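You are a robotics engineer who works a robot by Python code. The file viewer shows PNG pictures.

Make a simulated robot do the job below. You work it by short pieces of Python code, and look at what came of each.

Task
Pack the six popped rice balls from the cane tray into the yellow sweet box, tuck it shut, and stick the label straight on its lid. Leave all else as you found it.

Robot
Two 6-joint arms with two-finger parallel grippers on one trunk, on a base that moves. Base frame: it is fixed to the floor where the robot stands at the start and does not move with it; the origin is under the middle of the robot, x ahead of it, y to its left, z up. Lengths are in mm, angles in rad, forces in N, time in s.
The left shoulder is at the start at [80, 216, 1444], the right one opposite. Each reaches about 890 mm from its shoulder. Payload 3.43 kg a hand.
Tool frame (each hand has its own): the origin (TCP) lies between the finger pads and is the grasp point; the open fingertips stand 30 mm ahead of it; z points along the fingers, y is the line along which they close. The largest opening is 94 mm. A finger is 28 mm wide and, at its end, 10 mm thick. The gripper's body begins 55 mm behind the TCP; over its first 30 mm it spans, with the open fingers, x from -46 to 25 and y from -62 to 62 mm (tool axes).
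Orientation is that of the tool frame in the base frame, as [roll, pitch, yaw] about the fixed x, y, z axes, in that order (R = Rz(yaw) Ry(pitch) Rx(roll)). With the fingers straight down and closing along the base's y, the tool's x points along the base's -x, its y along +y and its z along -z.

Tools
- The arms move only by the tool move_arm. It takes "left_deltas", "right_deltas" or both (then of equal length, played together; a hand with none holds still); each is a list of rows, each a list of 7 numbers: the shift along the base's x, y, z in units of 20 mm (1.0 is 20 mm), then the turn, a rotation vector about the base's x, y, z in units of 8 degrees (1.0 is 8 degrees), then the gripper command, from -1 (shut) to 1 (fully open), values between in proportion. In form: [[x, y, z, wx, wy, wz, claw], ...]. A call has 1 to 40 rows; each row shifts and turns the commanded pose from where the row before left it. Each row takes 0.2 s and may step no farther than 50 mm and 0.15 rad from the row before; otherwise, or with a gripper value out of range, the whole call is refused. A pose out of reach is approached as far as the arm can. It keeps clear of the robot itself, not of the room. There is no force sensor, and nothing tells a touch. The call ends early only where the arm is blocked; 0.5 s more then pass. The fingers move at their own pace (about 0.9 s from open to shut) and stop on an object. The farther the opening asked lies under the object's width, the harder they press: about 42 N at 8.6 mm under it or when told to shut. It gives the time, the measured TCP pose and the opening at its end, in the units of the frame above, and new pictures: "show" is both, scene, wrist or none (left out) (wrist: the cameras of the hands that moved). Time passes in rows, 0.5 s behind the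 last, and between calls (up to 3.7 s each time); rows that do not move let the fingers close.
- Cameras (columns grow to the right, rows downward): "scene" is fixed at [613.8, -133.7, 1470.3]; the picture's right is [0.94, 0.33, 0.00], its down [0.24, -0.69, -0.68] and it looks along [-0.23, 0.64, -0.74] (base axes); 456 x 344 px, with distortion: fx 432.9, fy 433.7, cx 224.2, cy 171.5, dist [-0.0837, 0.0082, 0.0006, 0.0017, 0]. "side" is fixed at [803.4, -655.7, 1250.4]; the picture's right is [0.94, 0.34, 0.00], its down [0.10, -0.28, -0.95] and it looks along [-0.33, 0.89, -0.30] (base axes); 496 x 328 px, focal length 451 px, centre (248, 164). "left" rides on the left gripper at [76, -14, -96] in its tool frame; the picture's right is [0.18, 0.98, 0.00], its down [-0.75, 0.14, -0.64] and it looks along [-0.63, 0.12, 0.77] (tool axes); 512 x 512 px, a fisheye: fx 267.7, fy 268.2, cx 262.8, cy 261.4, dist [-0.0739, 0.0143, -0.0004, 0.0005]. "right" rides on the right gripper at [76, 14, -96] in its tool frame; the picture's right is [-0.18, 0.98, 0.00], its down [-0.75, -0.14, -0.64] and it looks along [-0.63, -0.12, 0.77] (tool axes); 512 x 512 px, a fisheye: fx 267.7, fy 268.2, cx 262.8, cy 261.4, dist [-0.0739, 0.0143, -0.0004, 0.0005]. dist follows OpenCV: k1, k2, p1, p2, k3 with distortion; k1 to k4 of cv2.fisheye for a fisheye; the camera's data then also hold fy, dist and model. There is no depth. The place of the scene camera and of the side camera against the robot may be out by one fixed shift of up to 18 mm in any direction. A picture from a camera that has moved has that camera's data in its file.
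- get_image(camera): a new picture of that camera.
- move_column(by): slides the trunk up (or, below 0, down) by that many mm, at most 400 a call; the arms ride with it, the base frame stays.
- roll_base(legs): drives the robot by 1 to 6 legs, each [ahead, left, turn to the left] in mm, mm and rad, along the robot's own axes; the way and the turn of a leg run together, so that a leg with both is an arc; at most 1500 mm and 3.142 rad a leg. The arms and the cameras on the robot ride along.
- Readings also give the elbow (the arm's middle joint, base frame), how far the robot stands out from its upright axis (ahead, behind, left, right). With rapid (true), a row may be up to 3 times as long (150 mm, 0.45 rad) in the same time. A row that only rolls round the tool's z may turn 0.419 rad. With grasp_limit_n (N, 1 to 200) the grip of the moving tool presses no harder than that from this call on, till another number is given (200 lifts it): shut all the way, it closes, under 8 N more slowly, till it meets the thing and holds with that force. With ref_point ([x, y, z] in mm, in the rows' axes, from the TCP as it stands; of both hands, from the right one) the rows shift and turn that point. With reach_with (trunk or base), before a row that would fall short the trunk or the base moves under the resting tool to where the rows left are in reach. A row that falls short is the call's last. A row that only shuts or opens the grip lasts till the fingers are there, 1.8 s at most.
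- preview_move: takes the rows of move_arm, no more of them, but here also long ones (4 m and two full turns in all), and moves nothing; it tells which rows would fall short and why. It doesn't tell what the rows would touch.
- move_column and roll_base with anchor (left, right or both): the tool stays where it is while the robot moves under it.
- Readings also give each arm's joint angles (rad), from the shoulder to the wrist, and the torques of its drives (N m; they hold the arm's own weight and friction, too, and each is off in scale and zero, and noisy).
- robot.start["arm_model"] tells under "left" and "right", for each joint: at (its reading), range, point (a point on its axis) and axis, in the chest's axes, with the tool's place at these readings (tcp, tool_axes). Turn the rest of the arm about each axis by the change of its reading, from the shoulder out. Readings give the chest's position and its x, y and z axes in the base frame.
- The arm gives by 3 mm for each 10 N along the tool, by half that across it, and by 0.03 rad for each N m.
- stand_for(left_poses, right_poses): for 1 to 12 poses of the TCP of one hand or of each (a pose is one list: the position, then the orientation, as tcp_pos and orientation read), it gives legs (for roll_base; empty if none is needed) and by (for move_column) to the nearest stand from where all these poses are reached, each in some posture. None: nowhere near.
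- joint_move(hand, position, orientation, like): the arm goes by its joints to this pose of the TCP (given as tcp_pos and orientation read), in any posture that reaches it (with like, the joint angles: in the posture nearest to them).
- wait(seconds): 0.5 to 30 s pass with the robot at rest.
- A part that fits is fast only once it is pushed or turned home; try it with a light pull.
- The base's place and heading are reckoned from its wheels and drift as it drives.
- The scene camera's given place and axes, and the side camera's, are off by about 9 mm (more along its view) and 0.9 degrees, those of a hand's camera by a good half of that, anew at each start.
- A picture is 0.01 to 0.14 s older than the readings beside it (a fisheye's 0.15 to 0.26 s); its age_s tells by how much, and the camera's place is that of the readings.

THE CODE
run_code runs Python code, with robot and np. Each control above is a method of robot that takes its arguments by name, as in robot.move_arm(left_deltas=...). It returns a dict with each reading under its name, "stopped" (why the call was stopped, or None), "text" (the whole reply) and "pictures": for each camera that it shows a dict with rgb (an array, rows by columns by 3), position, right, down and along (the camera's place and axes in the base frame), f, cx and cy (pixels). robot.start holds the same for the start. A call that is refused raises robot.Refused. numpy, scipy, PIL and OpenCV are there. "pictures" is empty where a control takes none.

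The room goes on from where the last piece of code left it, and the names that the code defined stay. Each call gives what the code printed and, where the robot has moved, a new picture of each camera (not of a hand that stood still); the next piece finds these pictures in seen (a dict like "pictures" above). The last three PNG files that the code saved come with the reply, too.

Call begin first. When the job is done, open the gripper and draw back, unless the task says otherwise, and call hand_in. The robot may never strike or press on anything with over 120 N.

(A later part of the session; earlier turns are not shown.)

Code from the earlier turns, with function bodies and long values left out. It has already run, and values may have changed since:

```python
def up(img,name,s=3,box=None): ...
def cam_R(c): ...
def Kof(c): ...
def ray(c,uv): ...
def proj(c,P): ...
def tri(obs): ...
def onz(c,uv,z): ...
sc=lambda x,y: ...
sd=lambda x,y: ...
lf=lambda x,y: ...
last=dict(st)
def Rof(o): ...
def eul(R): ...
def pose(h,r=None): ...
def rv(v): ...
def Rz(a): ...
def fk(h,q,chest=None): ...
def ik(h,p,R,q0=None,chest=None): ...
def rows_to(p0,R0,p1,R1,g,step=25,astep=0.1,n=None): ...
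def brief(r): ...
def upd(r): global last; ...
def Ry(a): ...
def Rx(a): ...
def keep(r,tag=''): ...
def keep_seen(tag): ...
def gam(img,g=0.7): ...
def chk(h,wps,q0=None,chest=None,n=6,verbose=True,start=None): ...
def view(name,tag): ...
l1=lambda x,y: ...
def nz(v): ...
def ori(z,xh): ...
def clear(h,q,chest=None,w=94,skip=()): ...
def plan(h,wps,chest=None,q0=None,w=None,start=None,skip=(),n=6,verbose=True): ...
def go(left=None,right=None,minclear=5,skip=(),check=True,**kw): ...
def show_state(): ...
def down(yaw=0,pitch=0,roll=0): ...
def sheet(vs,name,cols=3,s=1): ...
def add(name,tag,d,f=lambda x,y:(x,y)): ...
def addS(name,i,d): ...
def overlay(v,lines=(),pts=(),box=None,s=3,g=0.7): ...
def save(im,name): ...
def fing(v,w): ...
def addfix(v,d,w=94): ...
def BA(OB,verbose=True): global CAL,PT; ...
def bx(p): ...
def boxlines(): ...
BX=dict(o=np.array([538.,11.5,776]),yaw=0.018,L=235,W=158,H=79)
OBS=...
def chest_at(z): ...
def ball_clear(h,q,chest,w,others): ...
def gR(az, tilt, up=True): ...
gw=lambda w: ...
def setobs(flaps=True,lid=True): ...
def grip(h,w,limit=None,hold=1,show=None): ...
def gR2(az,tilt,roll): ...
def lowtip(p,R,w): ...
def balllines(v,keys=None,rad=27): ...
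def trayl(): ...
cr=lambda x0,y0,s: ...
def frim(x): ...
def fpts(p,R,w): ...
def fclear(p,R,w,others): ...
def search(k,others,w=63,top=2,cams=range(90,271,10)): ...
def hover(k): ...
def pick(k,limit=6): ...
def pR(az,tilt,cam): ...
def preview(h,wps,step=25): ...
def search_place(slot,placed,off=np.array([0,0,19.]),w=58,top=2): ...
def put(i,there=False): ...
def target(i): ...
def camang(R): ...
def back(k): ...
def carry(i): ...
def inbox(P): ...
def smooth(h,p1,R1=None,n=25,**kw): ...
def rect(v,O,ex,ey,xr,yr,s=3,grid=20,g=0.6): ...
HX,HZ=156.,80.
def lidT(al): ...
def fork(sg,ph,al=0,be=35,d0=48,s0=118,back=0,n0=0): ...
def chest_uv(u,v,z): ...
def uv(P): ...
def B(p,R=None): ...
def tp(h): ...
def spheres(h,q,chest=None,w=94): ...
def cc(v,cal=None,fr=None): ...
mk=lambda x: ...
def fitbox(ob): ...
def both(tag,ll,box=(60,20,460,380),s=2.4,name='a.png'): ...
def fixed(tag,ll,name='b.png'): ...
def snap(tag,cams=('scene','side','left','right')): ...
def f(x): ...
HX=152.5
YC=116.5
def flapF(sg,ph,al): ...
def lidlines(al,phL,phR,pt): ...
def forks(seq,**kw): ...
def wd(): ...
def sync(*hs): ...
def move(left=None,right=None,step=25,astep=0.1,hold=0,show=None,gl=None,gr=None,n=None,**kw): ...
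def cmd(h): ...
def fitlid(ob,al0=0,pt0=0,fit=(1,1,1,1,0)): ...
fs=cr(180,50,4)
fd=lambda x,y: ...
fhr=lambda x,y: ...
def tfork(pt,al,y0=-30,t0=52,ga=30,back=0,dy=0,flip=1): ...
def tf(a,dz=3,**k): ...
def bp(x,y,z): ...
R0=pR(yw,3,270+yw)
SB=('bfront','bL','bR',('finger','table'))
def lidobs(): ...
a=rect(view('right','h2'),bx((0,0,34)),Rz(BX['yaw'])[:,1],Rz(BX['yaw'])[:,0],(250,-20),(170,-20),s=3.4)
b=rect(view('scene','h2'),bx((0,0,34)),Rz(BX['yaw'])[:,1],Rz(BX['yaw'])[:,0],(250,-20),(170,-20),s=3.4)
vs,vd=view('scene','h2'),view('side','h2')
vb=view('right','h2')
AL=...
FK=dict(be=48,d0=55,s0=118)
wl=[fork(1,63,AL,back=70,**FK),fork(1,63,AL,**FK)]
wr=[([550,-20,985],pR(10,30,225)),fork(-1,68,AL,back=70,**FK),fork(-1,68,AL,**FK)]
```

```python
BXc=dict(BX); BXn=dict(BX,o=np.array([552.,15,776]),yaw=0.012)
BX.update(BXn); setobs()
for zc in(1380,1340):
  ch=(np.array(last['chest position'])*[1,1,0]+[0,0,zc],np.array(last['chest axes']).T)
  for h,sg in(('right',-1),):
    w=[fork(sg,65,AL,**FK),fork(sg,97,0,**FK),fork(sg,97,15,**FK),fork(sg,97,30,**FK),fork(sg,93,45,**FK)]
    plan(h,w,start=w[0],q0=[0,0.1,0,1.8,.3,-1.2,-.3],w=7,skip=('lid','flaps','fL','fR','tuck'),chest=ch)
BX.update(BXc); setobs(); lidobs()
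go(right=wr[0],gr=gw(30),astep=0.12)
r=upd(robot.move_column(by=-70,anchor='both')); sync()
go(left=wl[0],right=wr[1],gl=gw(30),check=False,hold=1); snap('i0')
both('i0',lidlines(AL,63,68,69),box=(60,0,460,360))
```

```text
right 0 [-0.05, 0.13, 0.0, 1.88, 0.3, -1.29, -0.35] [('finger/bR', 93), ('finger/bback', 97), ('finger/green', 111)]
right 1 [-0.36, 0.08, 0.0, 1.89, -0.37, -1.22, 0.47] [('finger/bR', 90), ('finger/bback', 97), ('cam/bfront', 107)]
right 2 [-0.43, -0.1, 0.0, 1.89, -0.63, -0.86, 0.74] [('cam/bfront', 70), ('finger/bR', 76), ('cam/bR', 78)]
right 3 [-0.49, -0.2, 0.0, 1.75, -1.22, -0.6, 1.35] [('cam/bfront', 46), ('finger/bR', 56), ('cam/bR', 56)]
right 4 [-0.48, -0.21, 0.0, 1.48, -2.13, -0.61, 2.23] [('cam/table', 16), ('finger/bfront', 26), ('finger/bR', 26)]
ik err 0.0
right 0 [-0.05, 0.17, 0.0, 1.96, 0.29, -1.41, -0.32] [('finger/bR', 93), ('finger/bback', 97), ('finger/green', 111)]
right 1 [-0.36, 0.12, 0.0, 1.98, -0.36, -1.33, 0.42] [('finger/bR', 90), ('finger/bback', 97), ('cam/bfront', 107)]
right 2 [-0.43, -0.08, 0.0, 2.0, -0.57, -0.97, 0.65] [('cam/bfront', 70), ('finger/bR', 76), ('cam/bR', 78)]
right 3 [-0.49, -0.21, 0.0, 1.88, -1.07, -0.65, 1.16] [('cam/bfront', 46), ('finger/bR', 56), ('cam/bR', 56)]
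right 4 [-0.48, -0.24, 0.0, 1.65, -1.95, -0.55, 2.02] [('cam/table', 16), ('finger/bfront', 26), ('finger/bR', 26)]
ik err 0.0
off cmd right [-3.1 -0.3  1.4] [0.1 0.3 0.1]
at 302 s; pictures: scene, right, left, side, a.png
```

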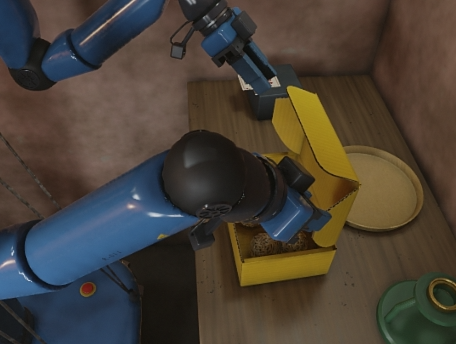

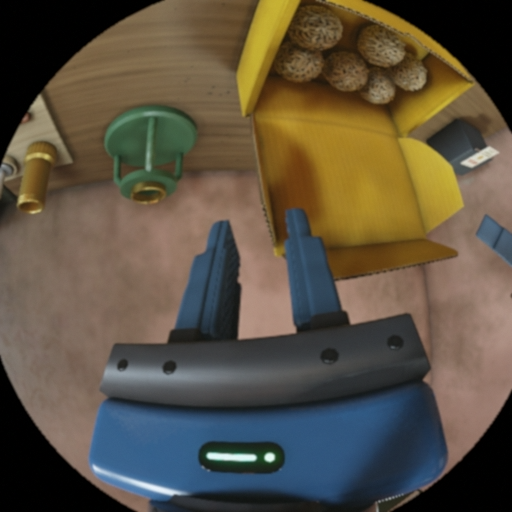

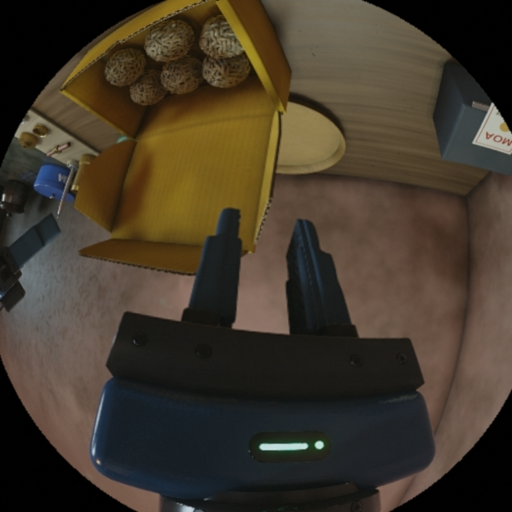

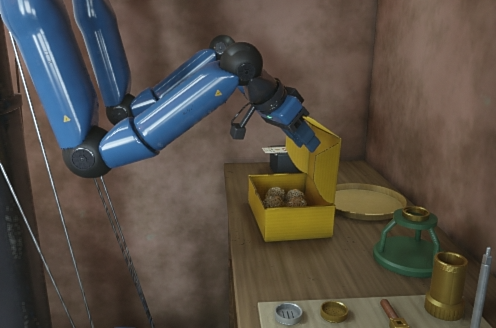

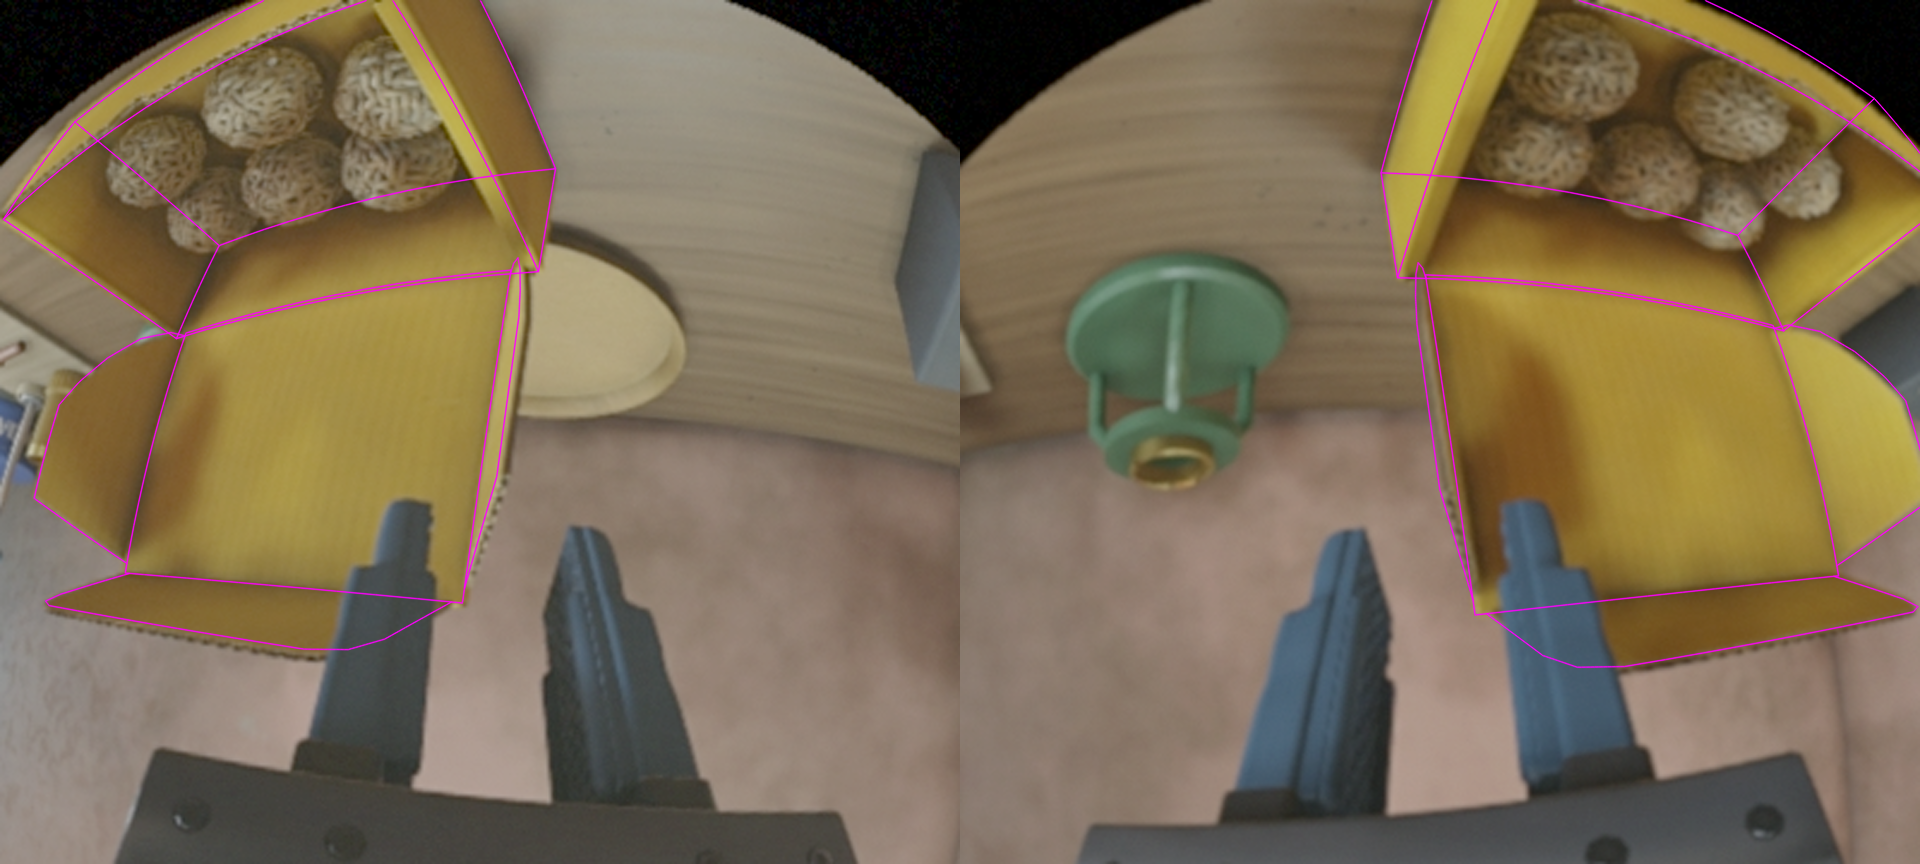

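```python
def fk2(phL,phR,al,dz=0): 
    a,b=fork(1,phL,al,**FK),fork(-1,phR,al,**FK); return (a[0]+[0,0,dz],a[1]),(b[0]+[0,0,dz],b[1])
def forks(seq,**kw):
    w=[fk2(*s) for s in seq]; return go(left=[x[0] for x in w],right=[x[1] for x in w],check=False,**kw)
sync()
forks([(62,69,AL)],step=12,hold=1); sync(); forks([(62,69,AL)],hold=1)
forks([(62,69,AL)],gl=-1,gr=-1,hold=6,grasp_limit_n=38); print(wd())
WL,WR=[],[]; n=16
for i in range(n):
    s=(1-np.cos(np.pi*(i+1)/n))/2
    BX['o']=BXc['o']+(BXn['o']-BXc['o'])*s; BX['yaw']=BXc['yaw']+(BXn['yaw']-BXc['yaw'])*s
    a,b=fk2(62+(70-62)*s,69+s,AL); WL.append(a); WR.append(b)
go(left=WL,right=WR,check=False,n=1,hold=1); setobs(); lidobs()
forks([(a,a,AL) for a in range(73,98,4)],hold=1); snap('i1'); show_state()
both('i1',lidlines(AL,97,97,68),box=(60,0,460,360)); fixed('i1',boxlines()+lidlines(AL,97,97,68))
```

```text
(6.5, 6.6)
left [656.1 230.8 977.3] z [0.69, 0.1, -0.72] x [-0.71, -0.09, -0.7] w 6.5 q [-0.37, 0.15, 0.0, 1.88, -0.35, -1.34, 0.45]
right [657.4  34.9 976.8] z [0.69, -0.09, -0.72] x [-0.72, 0.08, -0.69] w 6.6 q [-0.35, 0.14, 0.0, 1.89, -0.34, -1.34, 0.43]
chest [  69.9  131.6 1370.8] t 312.0
at 312 s; pictures: scene, right, left, side, a.png, b.png
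```

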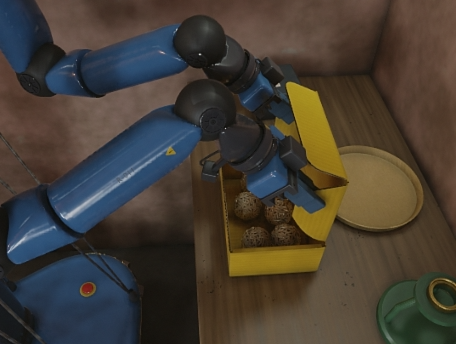

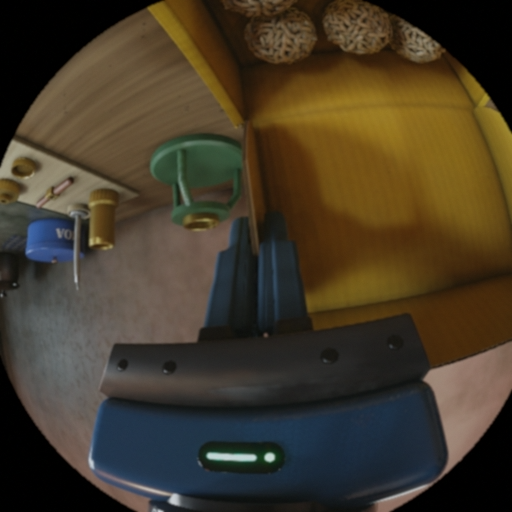

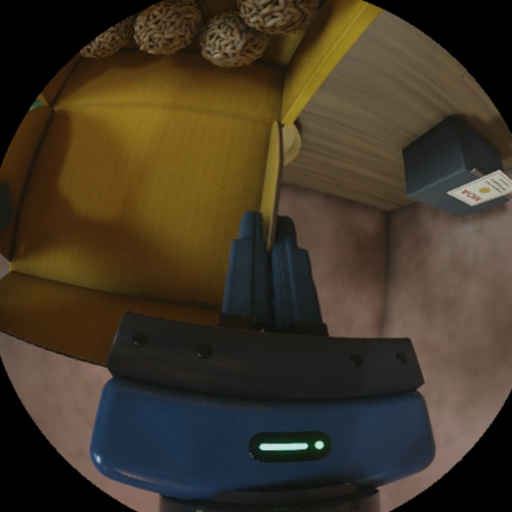

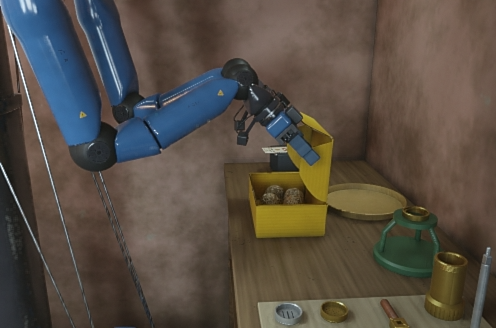

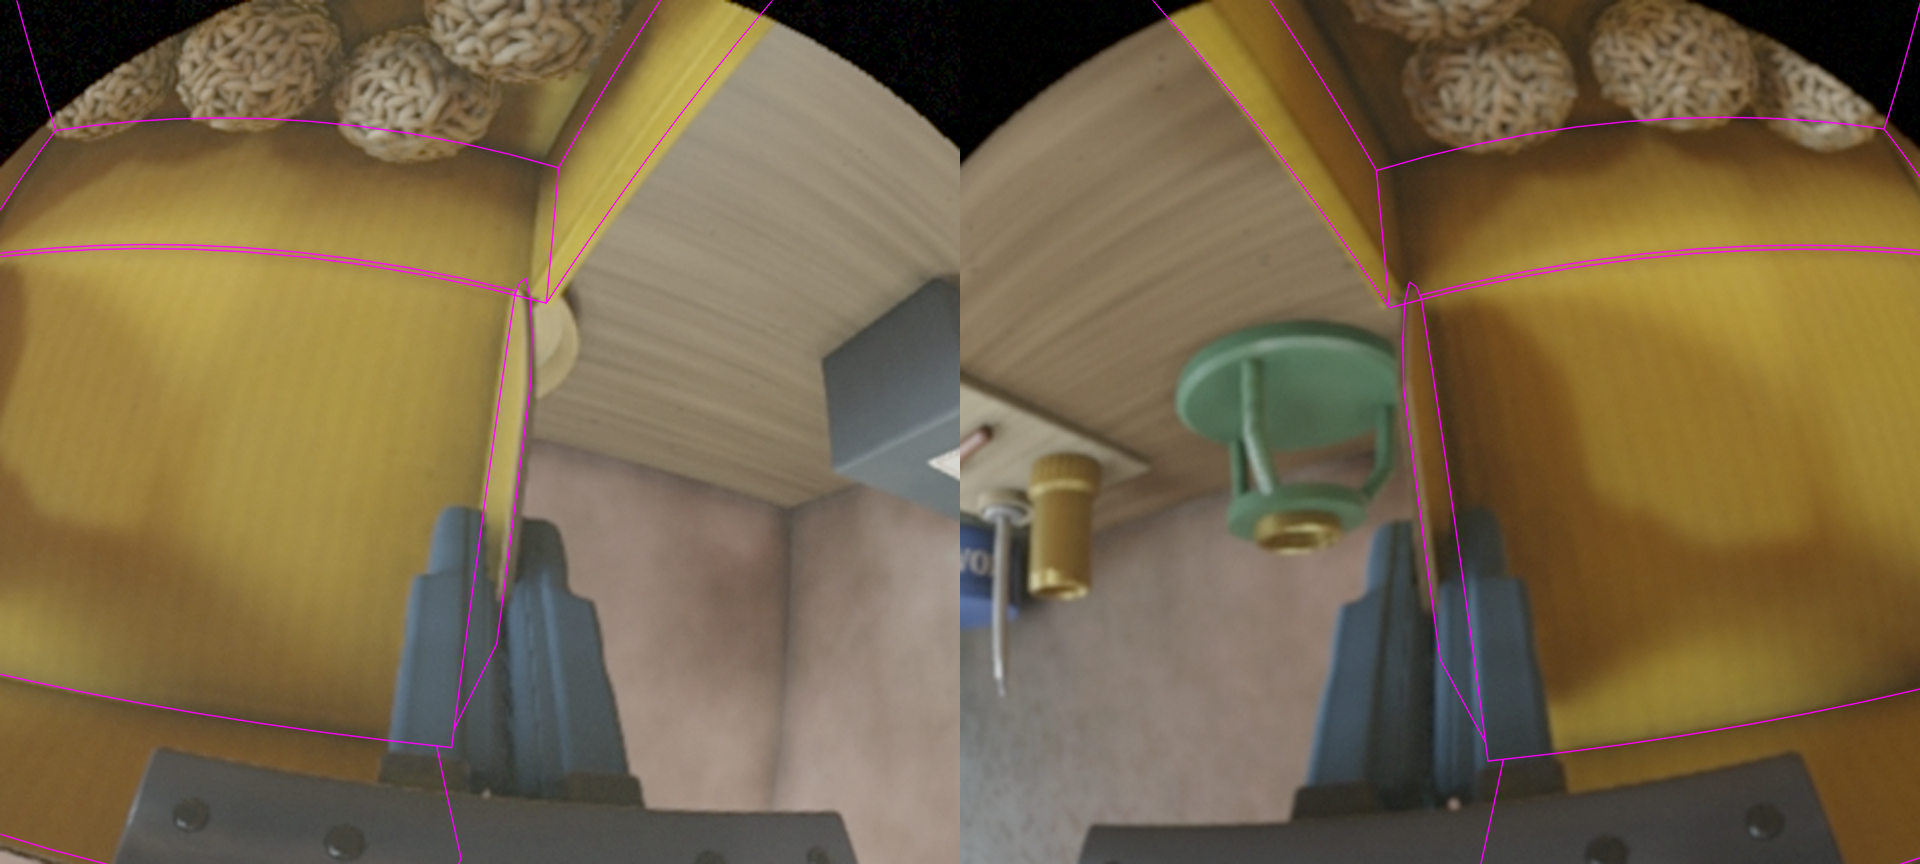

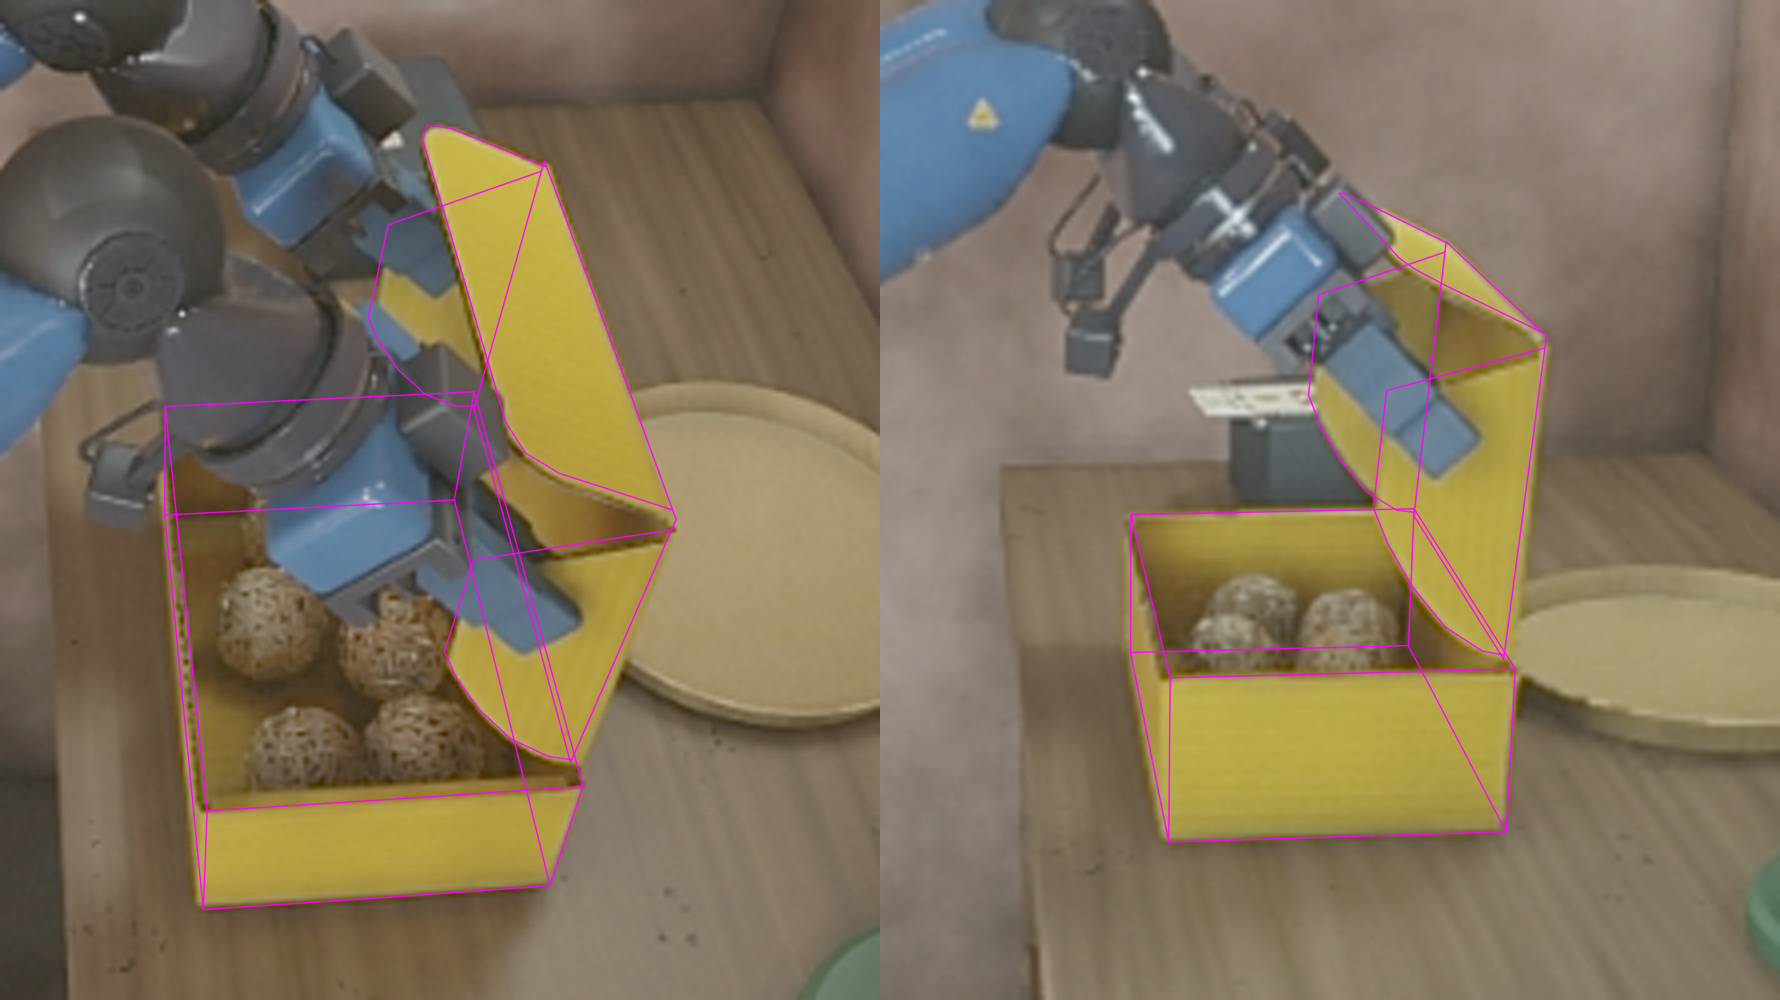

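```python
forks([(97,97,a) for a in np.arange(-1,26,2.6)],hold=1); snap('i2'); show_state()
both('i2',lidlines(25,97,97,68),box=(60,0,460,360)); fixed('i2',boxlines()+lidlines(25,97,97,68))
```

```text
left [602.3 229.2 940.1] z [0.95, 0.1, -0.29] x [-0.28, -0.09, -0.96] w 6.5 q [-0.5, -0.17, 0.0, 1.83, -0.98, -0.71, 1.1]
right [602.7  34.7 939.7] z [0.95, -0.09, -0.29] x [-0.29, 0.08, -0.95] w 6.6 q [-0.48, -0.18, 0.0, 1.84, -0.96, -0.7, 1.07]
chest [  69.3  131.6 1370.8] t 314.5
at 315 s; pictures: scene, right, left, side, a.png, b.png
```

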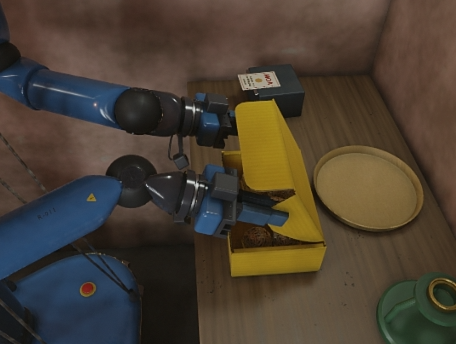

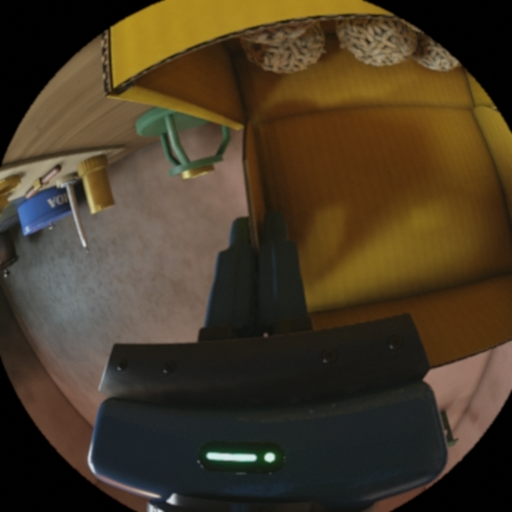

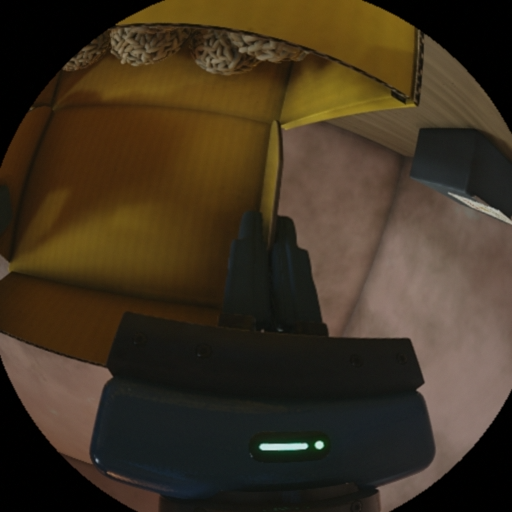

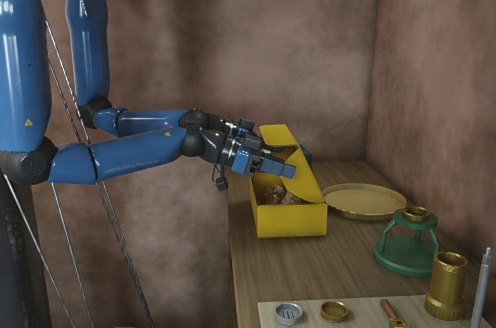

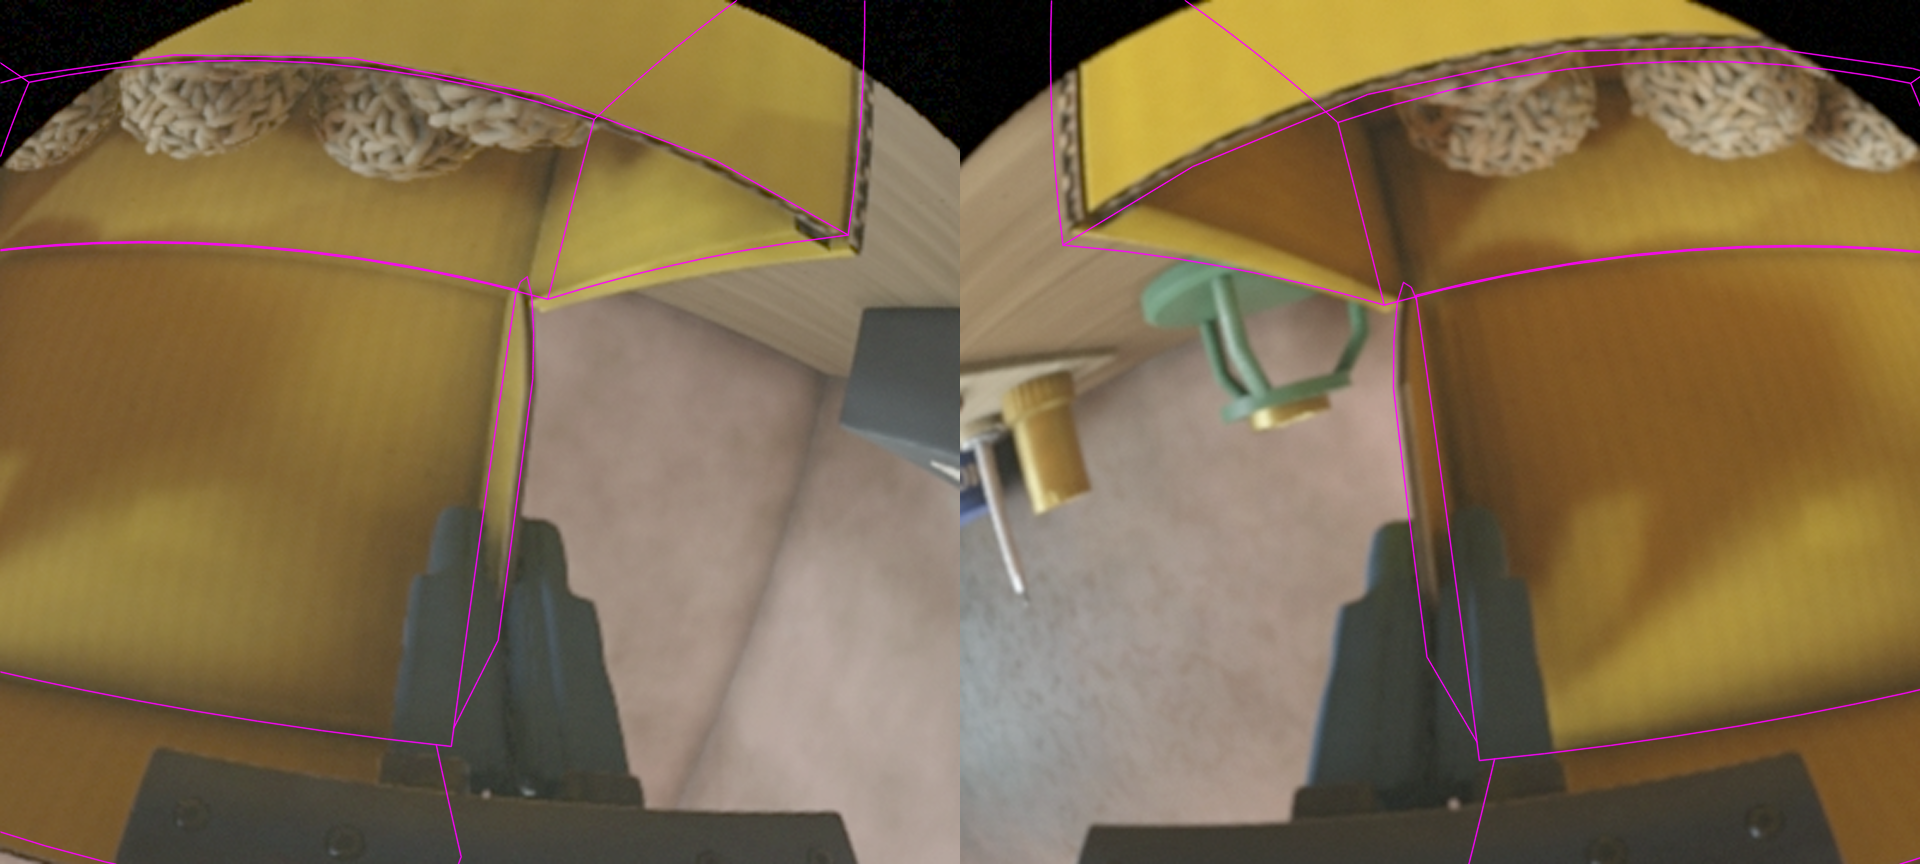

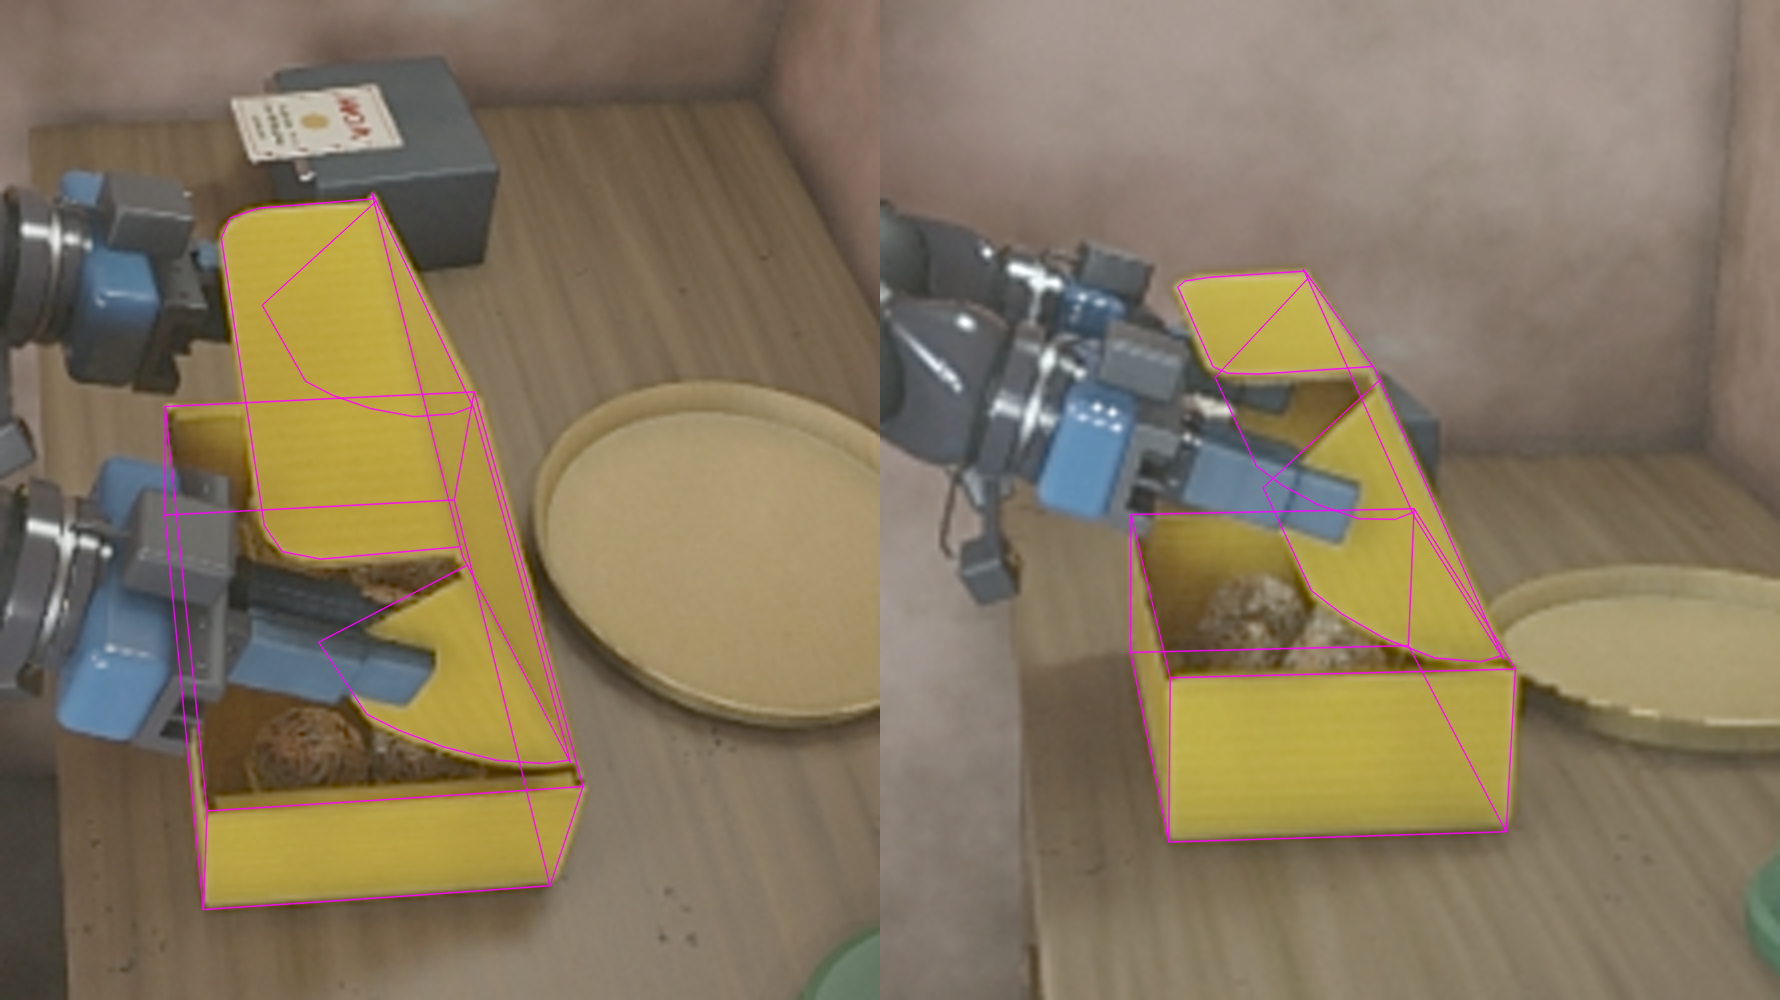

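```python
forks([(97-(a-25)*0.15,97-(a-25)*0.15,a) for a in np.arange(27,45.1,2)],hold=1); snap('i3'); show_state()
both('i3',lidlines(45,94,94,68),box=(60,0,460,360)); fixed('i3',boxlines()+lidlines(45,94,94,68))
```

```text
left [579.6 231.9 900.7] z [1.0, 0.06, 0.05] x [0.06, -0.05, -1.0] w 6.5 q [-0.52, -0.2, 0.0, 1.5, -2.04, -0.65, 2.15]
right [581.3  30.6 899.7] z [1.0, -0.05, 0.05] x [0.05, 0.05, -1.0] w 6.6 q [-0.49, -0.21, 0.0, 1.51, -2.05, -0.63, 2.17]
chest [  69.5  131.8 1370.8] t 317.3
at 317 s; pictures: scene, right, left, side, a.png, b.png
```

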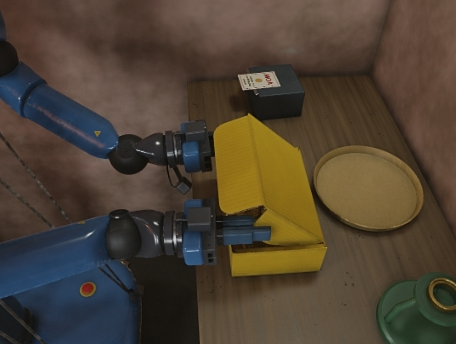

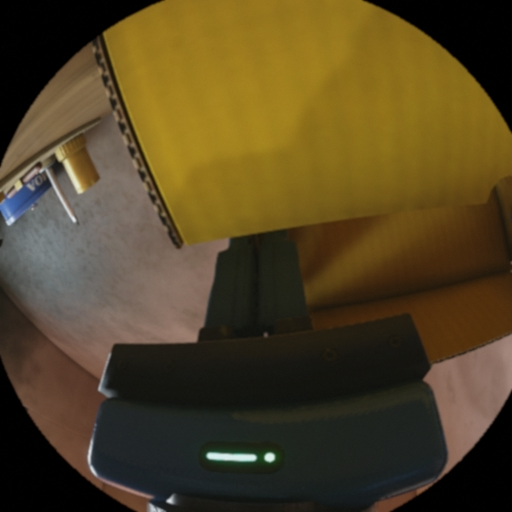

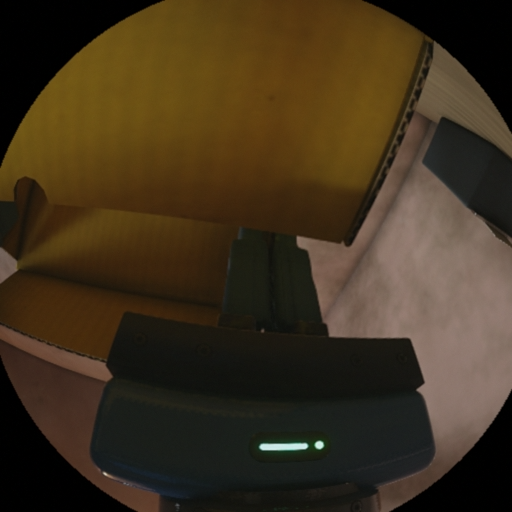

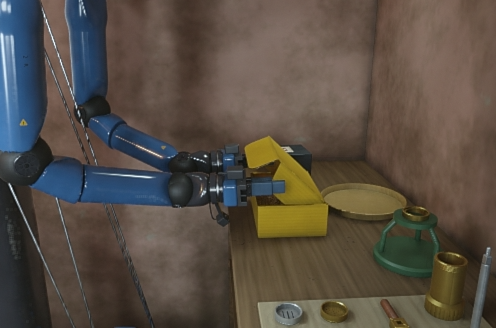

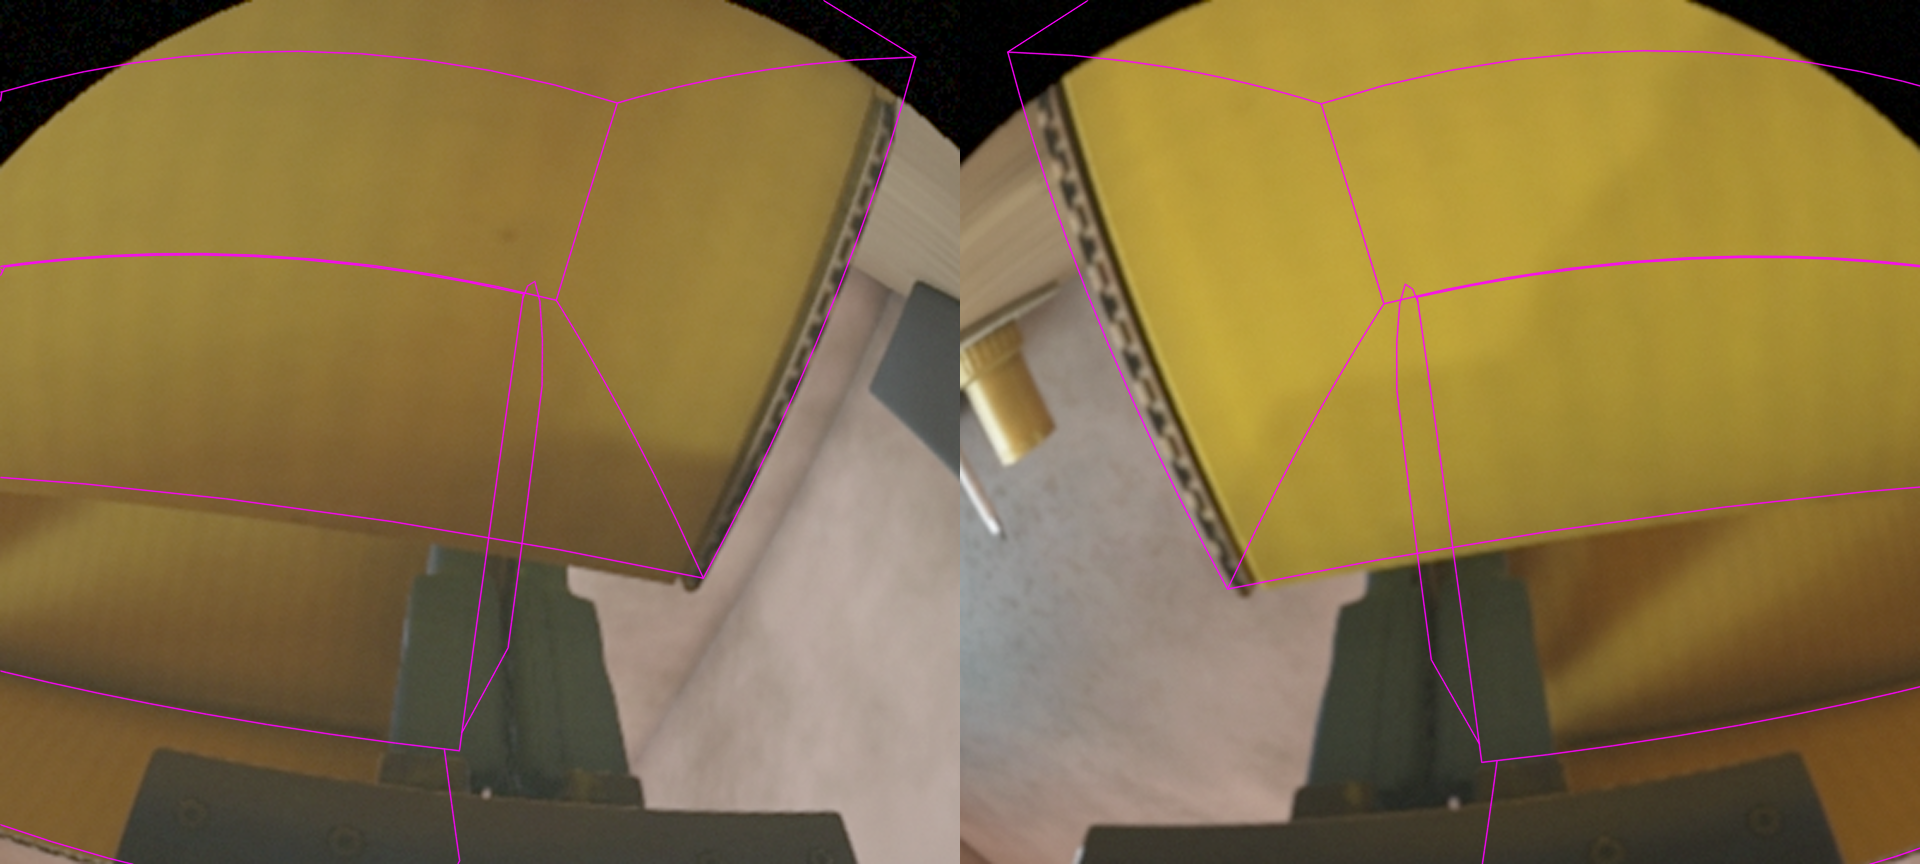

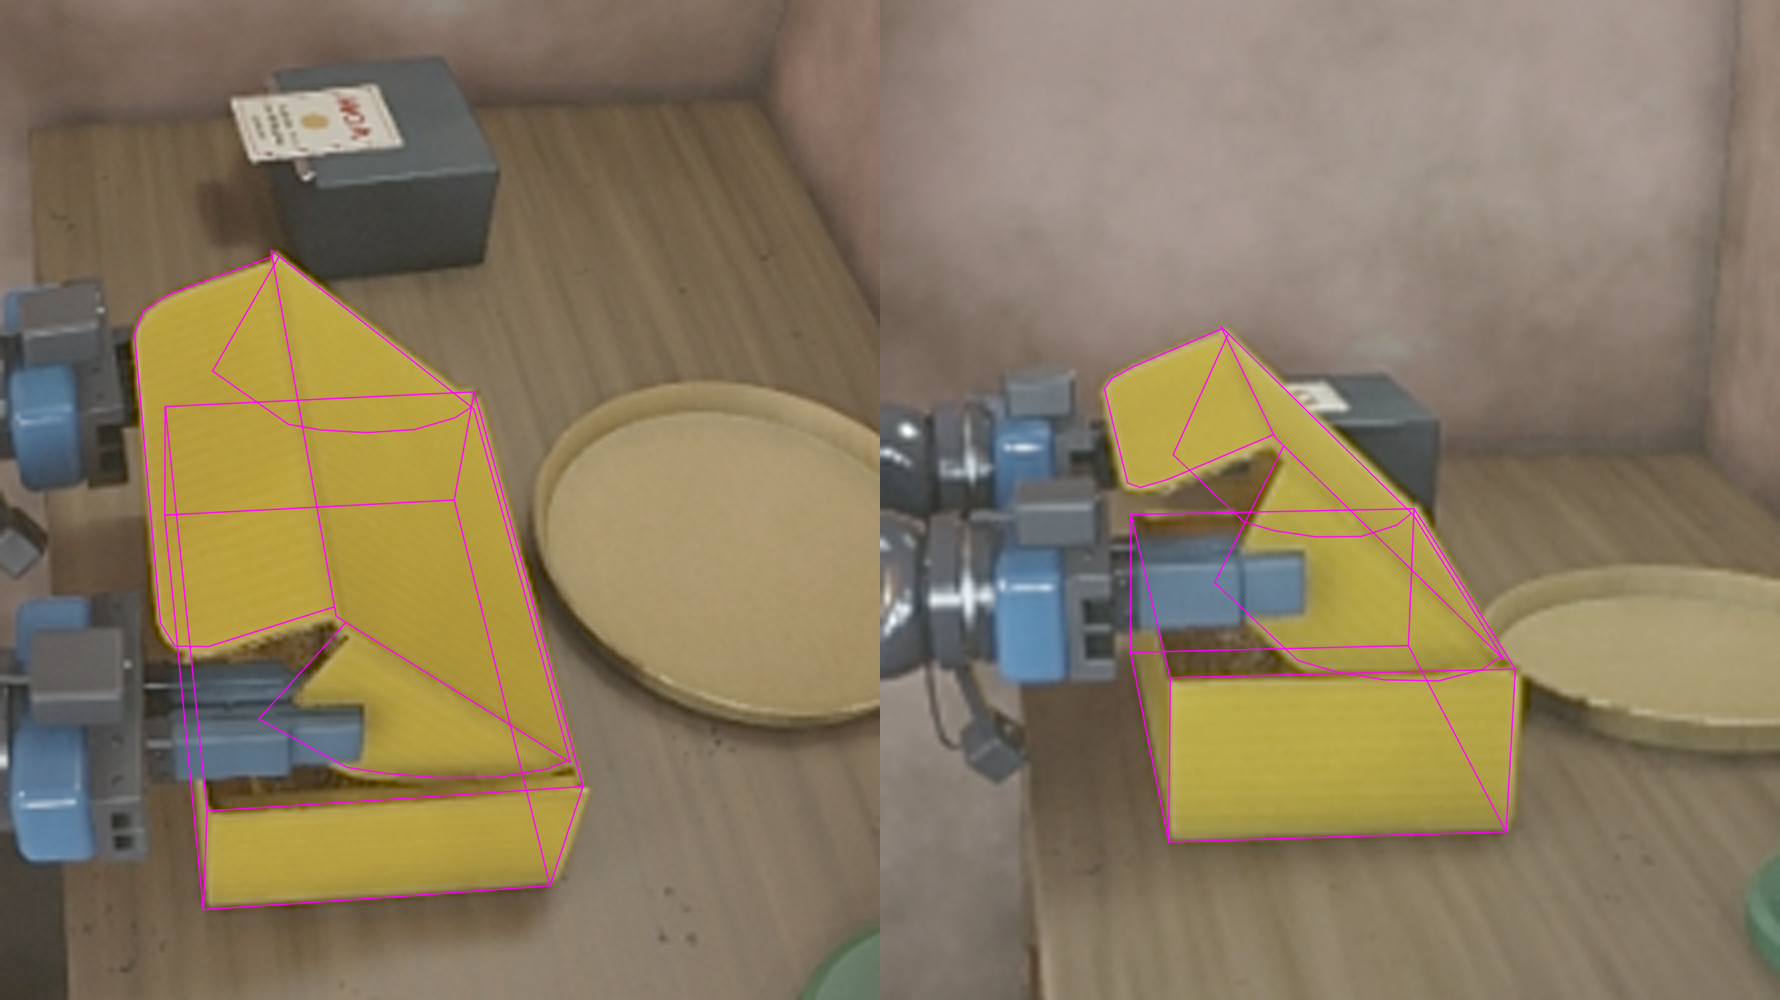

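```python
def wedge(al,pt,l1=45,l2=45,y0=0,back=0,th=3.2,dx=0,dz=0):
    al,pt=np.radians([al,pt]); es,en=lidT(al); et,nt=lidT(al+pt); C=np.array([HX+dx,YC+y0,HZ+dz])+es*150.5
    P1=C+et*l1-nt*th; P2=C-es*l2-en*th; w=np.linalg.norm(P2-P1); d=(P2-P1)/w
    z=np.array([d[2],0,-d[0]]); Rb=Rz(BX['yaw'])
    return (bx((P1+P2)/2-z*(30+back)),ori(Rb@z,Rb@np.array([0,-1.,0]))),w
for k in('tuck','lid','flaps','fL','fR'): OBS.pop(k,None)
OBS['hood']=(bx((-18,10,80)),bx((100,223,190))); OBS['hood2']=(bx((100,10,80)),bx((156,223,135)))
p,R=cmd('right'); z=R[:,2]
(pw,Rw),w0=wedge(45,68,back=45); print(pw,w0,Rw[:,2])
wr=[(p-z*75+[0,-12,5],R),([490,0,985],down(0,1.0)),([520,20,1040],down(0.3,0.45)),([570,90,1035],pR(0,6,235)),(pw,Rw)]
plan('right',wr,w=30,skip=('hood',)); plan('right',wr,w=30)
for a in[(45,68),(55,90),(57,111),(70,103)]:
    x,w=wedge(*a); q,e=ik('right',*B(*x),q0=[-0.3,0.3,0,1.7,0,-1.8,1.8]); print(a,x[0],round(w,1),np.round(q,2).tolist(),round(e,1))
```

```text
[ 606.7  132.2 1013.9] 78.19221611216653 [-0.2 -0.  -1. ]
right 0 [-0.63, -0.39, 0.0, 1.66, -1.99, -0.76, 2.13] [('cam/table', 20), ('finger/bfront', 26), ('finger/bR', 26)]
right 1 [-0.46, -0.46, 0.0, 2.35, -0.46, -1.0, 0.53] [('finger/bfront', 49), ('finger/bR', 51), ('cam/table', 89)]
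right 2 [-0.26, 0.05, 0.0, 2.37, 0.02, -1.97, -0.03] [('finger/bfront', 118), ('finger/bR', 119), ('finger/hood2', 147)]
right 3 [-0.4, 0.3, 0.0, 1.97, -0.05, -2.01, -0.58] [('finger/hood2', 91), ('finger/bfront', 124), ('finger/bR', 138)]
right 4 [-0.4, 0.57, 0.0, 1.44, 0.1, -2.01, -1.12] [('finger/hood2', 40), ('finger/bfront', 109), ('finger/bback', 109)]
ik err 54.0
right 0 [-0.63, -0.39, 0.0, 1.66, -1.99, -0.76, 2.13] [('finger/hood', -9), ('body/hood', 17), ('cam/table', 20)]
right 1 [-0.46, -0.46, 0.0, 2.35, -0.46, -1.0, 0.53] [('finger/hood', -2), ('finger/bfront', 49), ('finger/bR', 51)]
right 2 [-0.26, 0.05, 0.0, 2.37, 0.02, -1.97, -0.03] [('finger/hood', 19), ('body/hood', 106), ('finger/bfront', 118)]
right 3 [-0.4, 0.3, 0.0, 1.97, -0.05, -2.01, -0.58] [('finger/hood', 13), ('finger/hood2', 91), ('body/hood', 91)]
right 4 [-0.4, 0.57, 0.0, 1.44, 0.1, -2.01, -1.12] [('finger/hood', -6), ('finger/hood2', 40), ('body/hood', 70)]
ik err 54.0
(45, 68) [598.1 132.1 969.8] 78.2 [-0.41, 0.53, 0.0, 1.4, 0.09, -2.01, -1.13] 30.7
(55, 90) [579.7 131.8 942.8] 68.2 [-0.49, 0.31, 0.0, 1.72, -0.09, -1.87, -1.11] 0.0
(57, 111) [578.9 131.8 933.1] 56.3 [-0.54, 0.19, 0.0, 1.81, -0.2, -1.66, -1.09] 0.0
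(70, 103) [563.4 131.6 904.7] 61.0 [-0.6, 0.06, 0.0, 1.84, -0.3, -1.44, -1.0] 0.0
at 317 s; pictures: none, as the robot has not moved
```

```python
WG=dict(l1=43,l2=38)
ch=(np.array(last['chest position'])*[1,1,0]+[0,0,1470],np.array(last['chest axes']).T)
for h in('left','right'):
    q,e=ik(h,*pose(h),chest=ch); print(h,np.round(q,2).tolist(),e)
(pw,Rw),w0=wedge(45,68,back=38,**WG); print(pw,w0,Rw[:,2])
wr=[(p-z*75+[0,-12,5],R),([490,0,985],down(0,1.0)),([520,20,1040],down(0.3,0.45)),([560,90,1030],pR(0,10,235)),(pw,Rw),wedge(45,68,**WG)[0],wedge(56,111,**WG)[0],wedge(72,101,**WG)[0]]
plan('right',wr,w=30,skip=('hood',),chest=ch,q0=q);
```

```text
left [-0.52, -0.03, 0.0, 0.97, -2.36, -0.87, 2.59] 3.373034285451426e-13
right [-0.49, -0.04, 0.0, 0.98, -2.38, -0.85, 2.6] 3.9458600923881717e-13
[ 601.2  132.1 1010.4] 70.78611809145536 [-0.2 -0.  -1. ]
right 0 [-0.63, -0.23, 0.0, 1.17, -2.24, -0.93, 2.5] [('cam/table', 20), ('finger/bfront', 26), ('finger/bR', 26)]
right 1 [-0.46, -0.47, 0.0, 2.05, -0.6, -0.72, 0.74] [('finger/bfront', 49), ('finger/bR', 51), ('cam/table', 89)]
right 2 [-0.26, -0.11, 0.0, 2.18, 0.02, -1.62, -0.03] [('finger/bfront', 118), ('finger/bR', 119), ('finger/hood2', 147)]
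right 3 [-0.43, 0.21, 0.0, 1.83, -0.08, -1.87, -0.56] [('finger/hood2', 114), ('finger/bfront', 141), ('finger/bR', 150)]
right 4 [-0.41, 0.51, 0.0, 1.3, 0.07, -1.95, -1.14] [('finger/hood2', 74), ('finger/bfront', 129), ('body/hood2', 146)]
right 5 [-0.42, 0.49, 0.0, 1.23, 0.06, -1.85, -1.14] [('finger/hood2', 47), ('finger/bfront', 91), ('body/hood2', 108)]
right 6 [-0.56, 0.11, 0.0, 1.6, -0.24, -1.32, -1.0] [('finger/hood2', 43), ('finger/bfront', 46), ('finger/bR', 102)]
right 7 [-0.64, 0.0, 0.0, 1.55, -0.41, -1.06, -0.82] [('finger/bfront', 8), ('finger/hood2', 45), ('finger/table', 87)]
ik err 0.0
at 317 s; pictures: none, as the robot has not moved
```

```python
r=upd(robot.move_column(by=95,anchor='both')); print(r['stopped']); show_state(); sync()
p,R=cmd('right'); z=R[:,2]
go(right=(p,R),gr=gw(24),hold=5,check=False)
wr=[(p-z*75+[0,-8,3],R),([490,0,985],down(0,1.0)),([520,20,1040],down(0.3,0.45)),([560,90,1030],pR(0,10,235)),(pw,Rw)]
go(right=wr[0],check=False,step=15)
go(right=wr[1:],check=False,gr=gw(80),hold=2,astep=0.11); snap('j0'); show_state()
both('j0',lidlines(45,94,90,68),box=(60,0,460,360)); fixed('j0',boxlines()+lidlines(45,94,90,68))
```

```text
None
left [579.9 232.  900.4] z [1.0, 0.06, 0.05] x [0.06, -0.05, -1.0] w 6.5 q [-0.52, -0.04, 0.0, 1.01, -2.33, -0.85, 2.56]
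right [581.5  31.  899.8] z [1.0, -0.05, 0.05] x [0.05, 0.05, -1.0] w 6.6 q [-0.49, -0.06, 0.0, 1.03, -2.36, -0.83, 2.57]
chest [  69.5  131.8 1464.5] t 319.2
left [579.8 231.7 900.8] z [1.0, 0.06, 0.05] x [0.05, -0.05, -1.0] w 6.5 q [-0.52, -0.04, 0.0, 1.02, -2.33, -0.84, 2.55]
right [ 601.3  132.7 1010.9] z [-0.15, -0.0, -0.99] x [0.01, -1.0, -0.0] w 80.1 q [-0.41, 0.52, 0.0, 1.31, 0.07, -1.97, -1.14]
chest [  69.2  131.6 1464.4] t 328.1
at 328 s; pictures: scene, right, side, a.png, b.png
```

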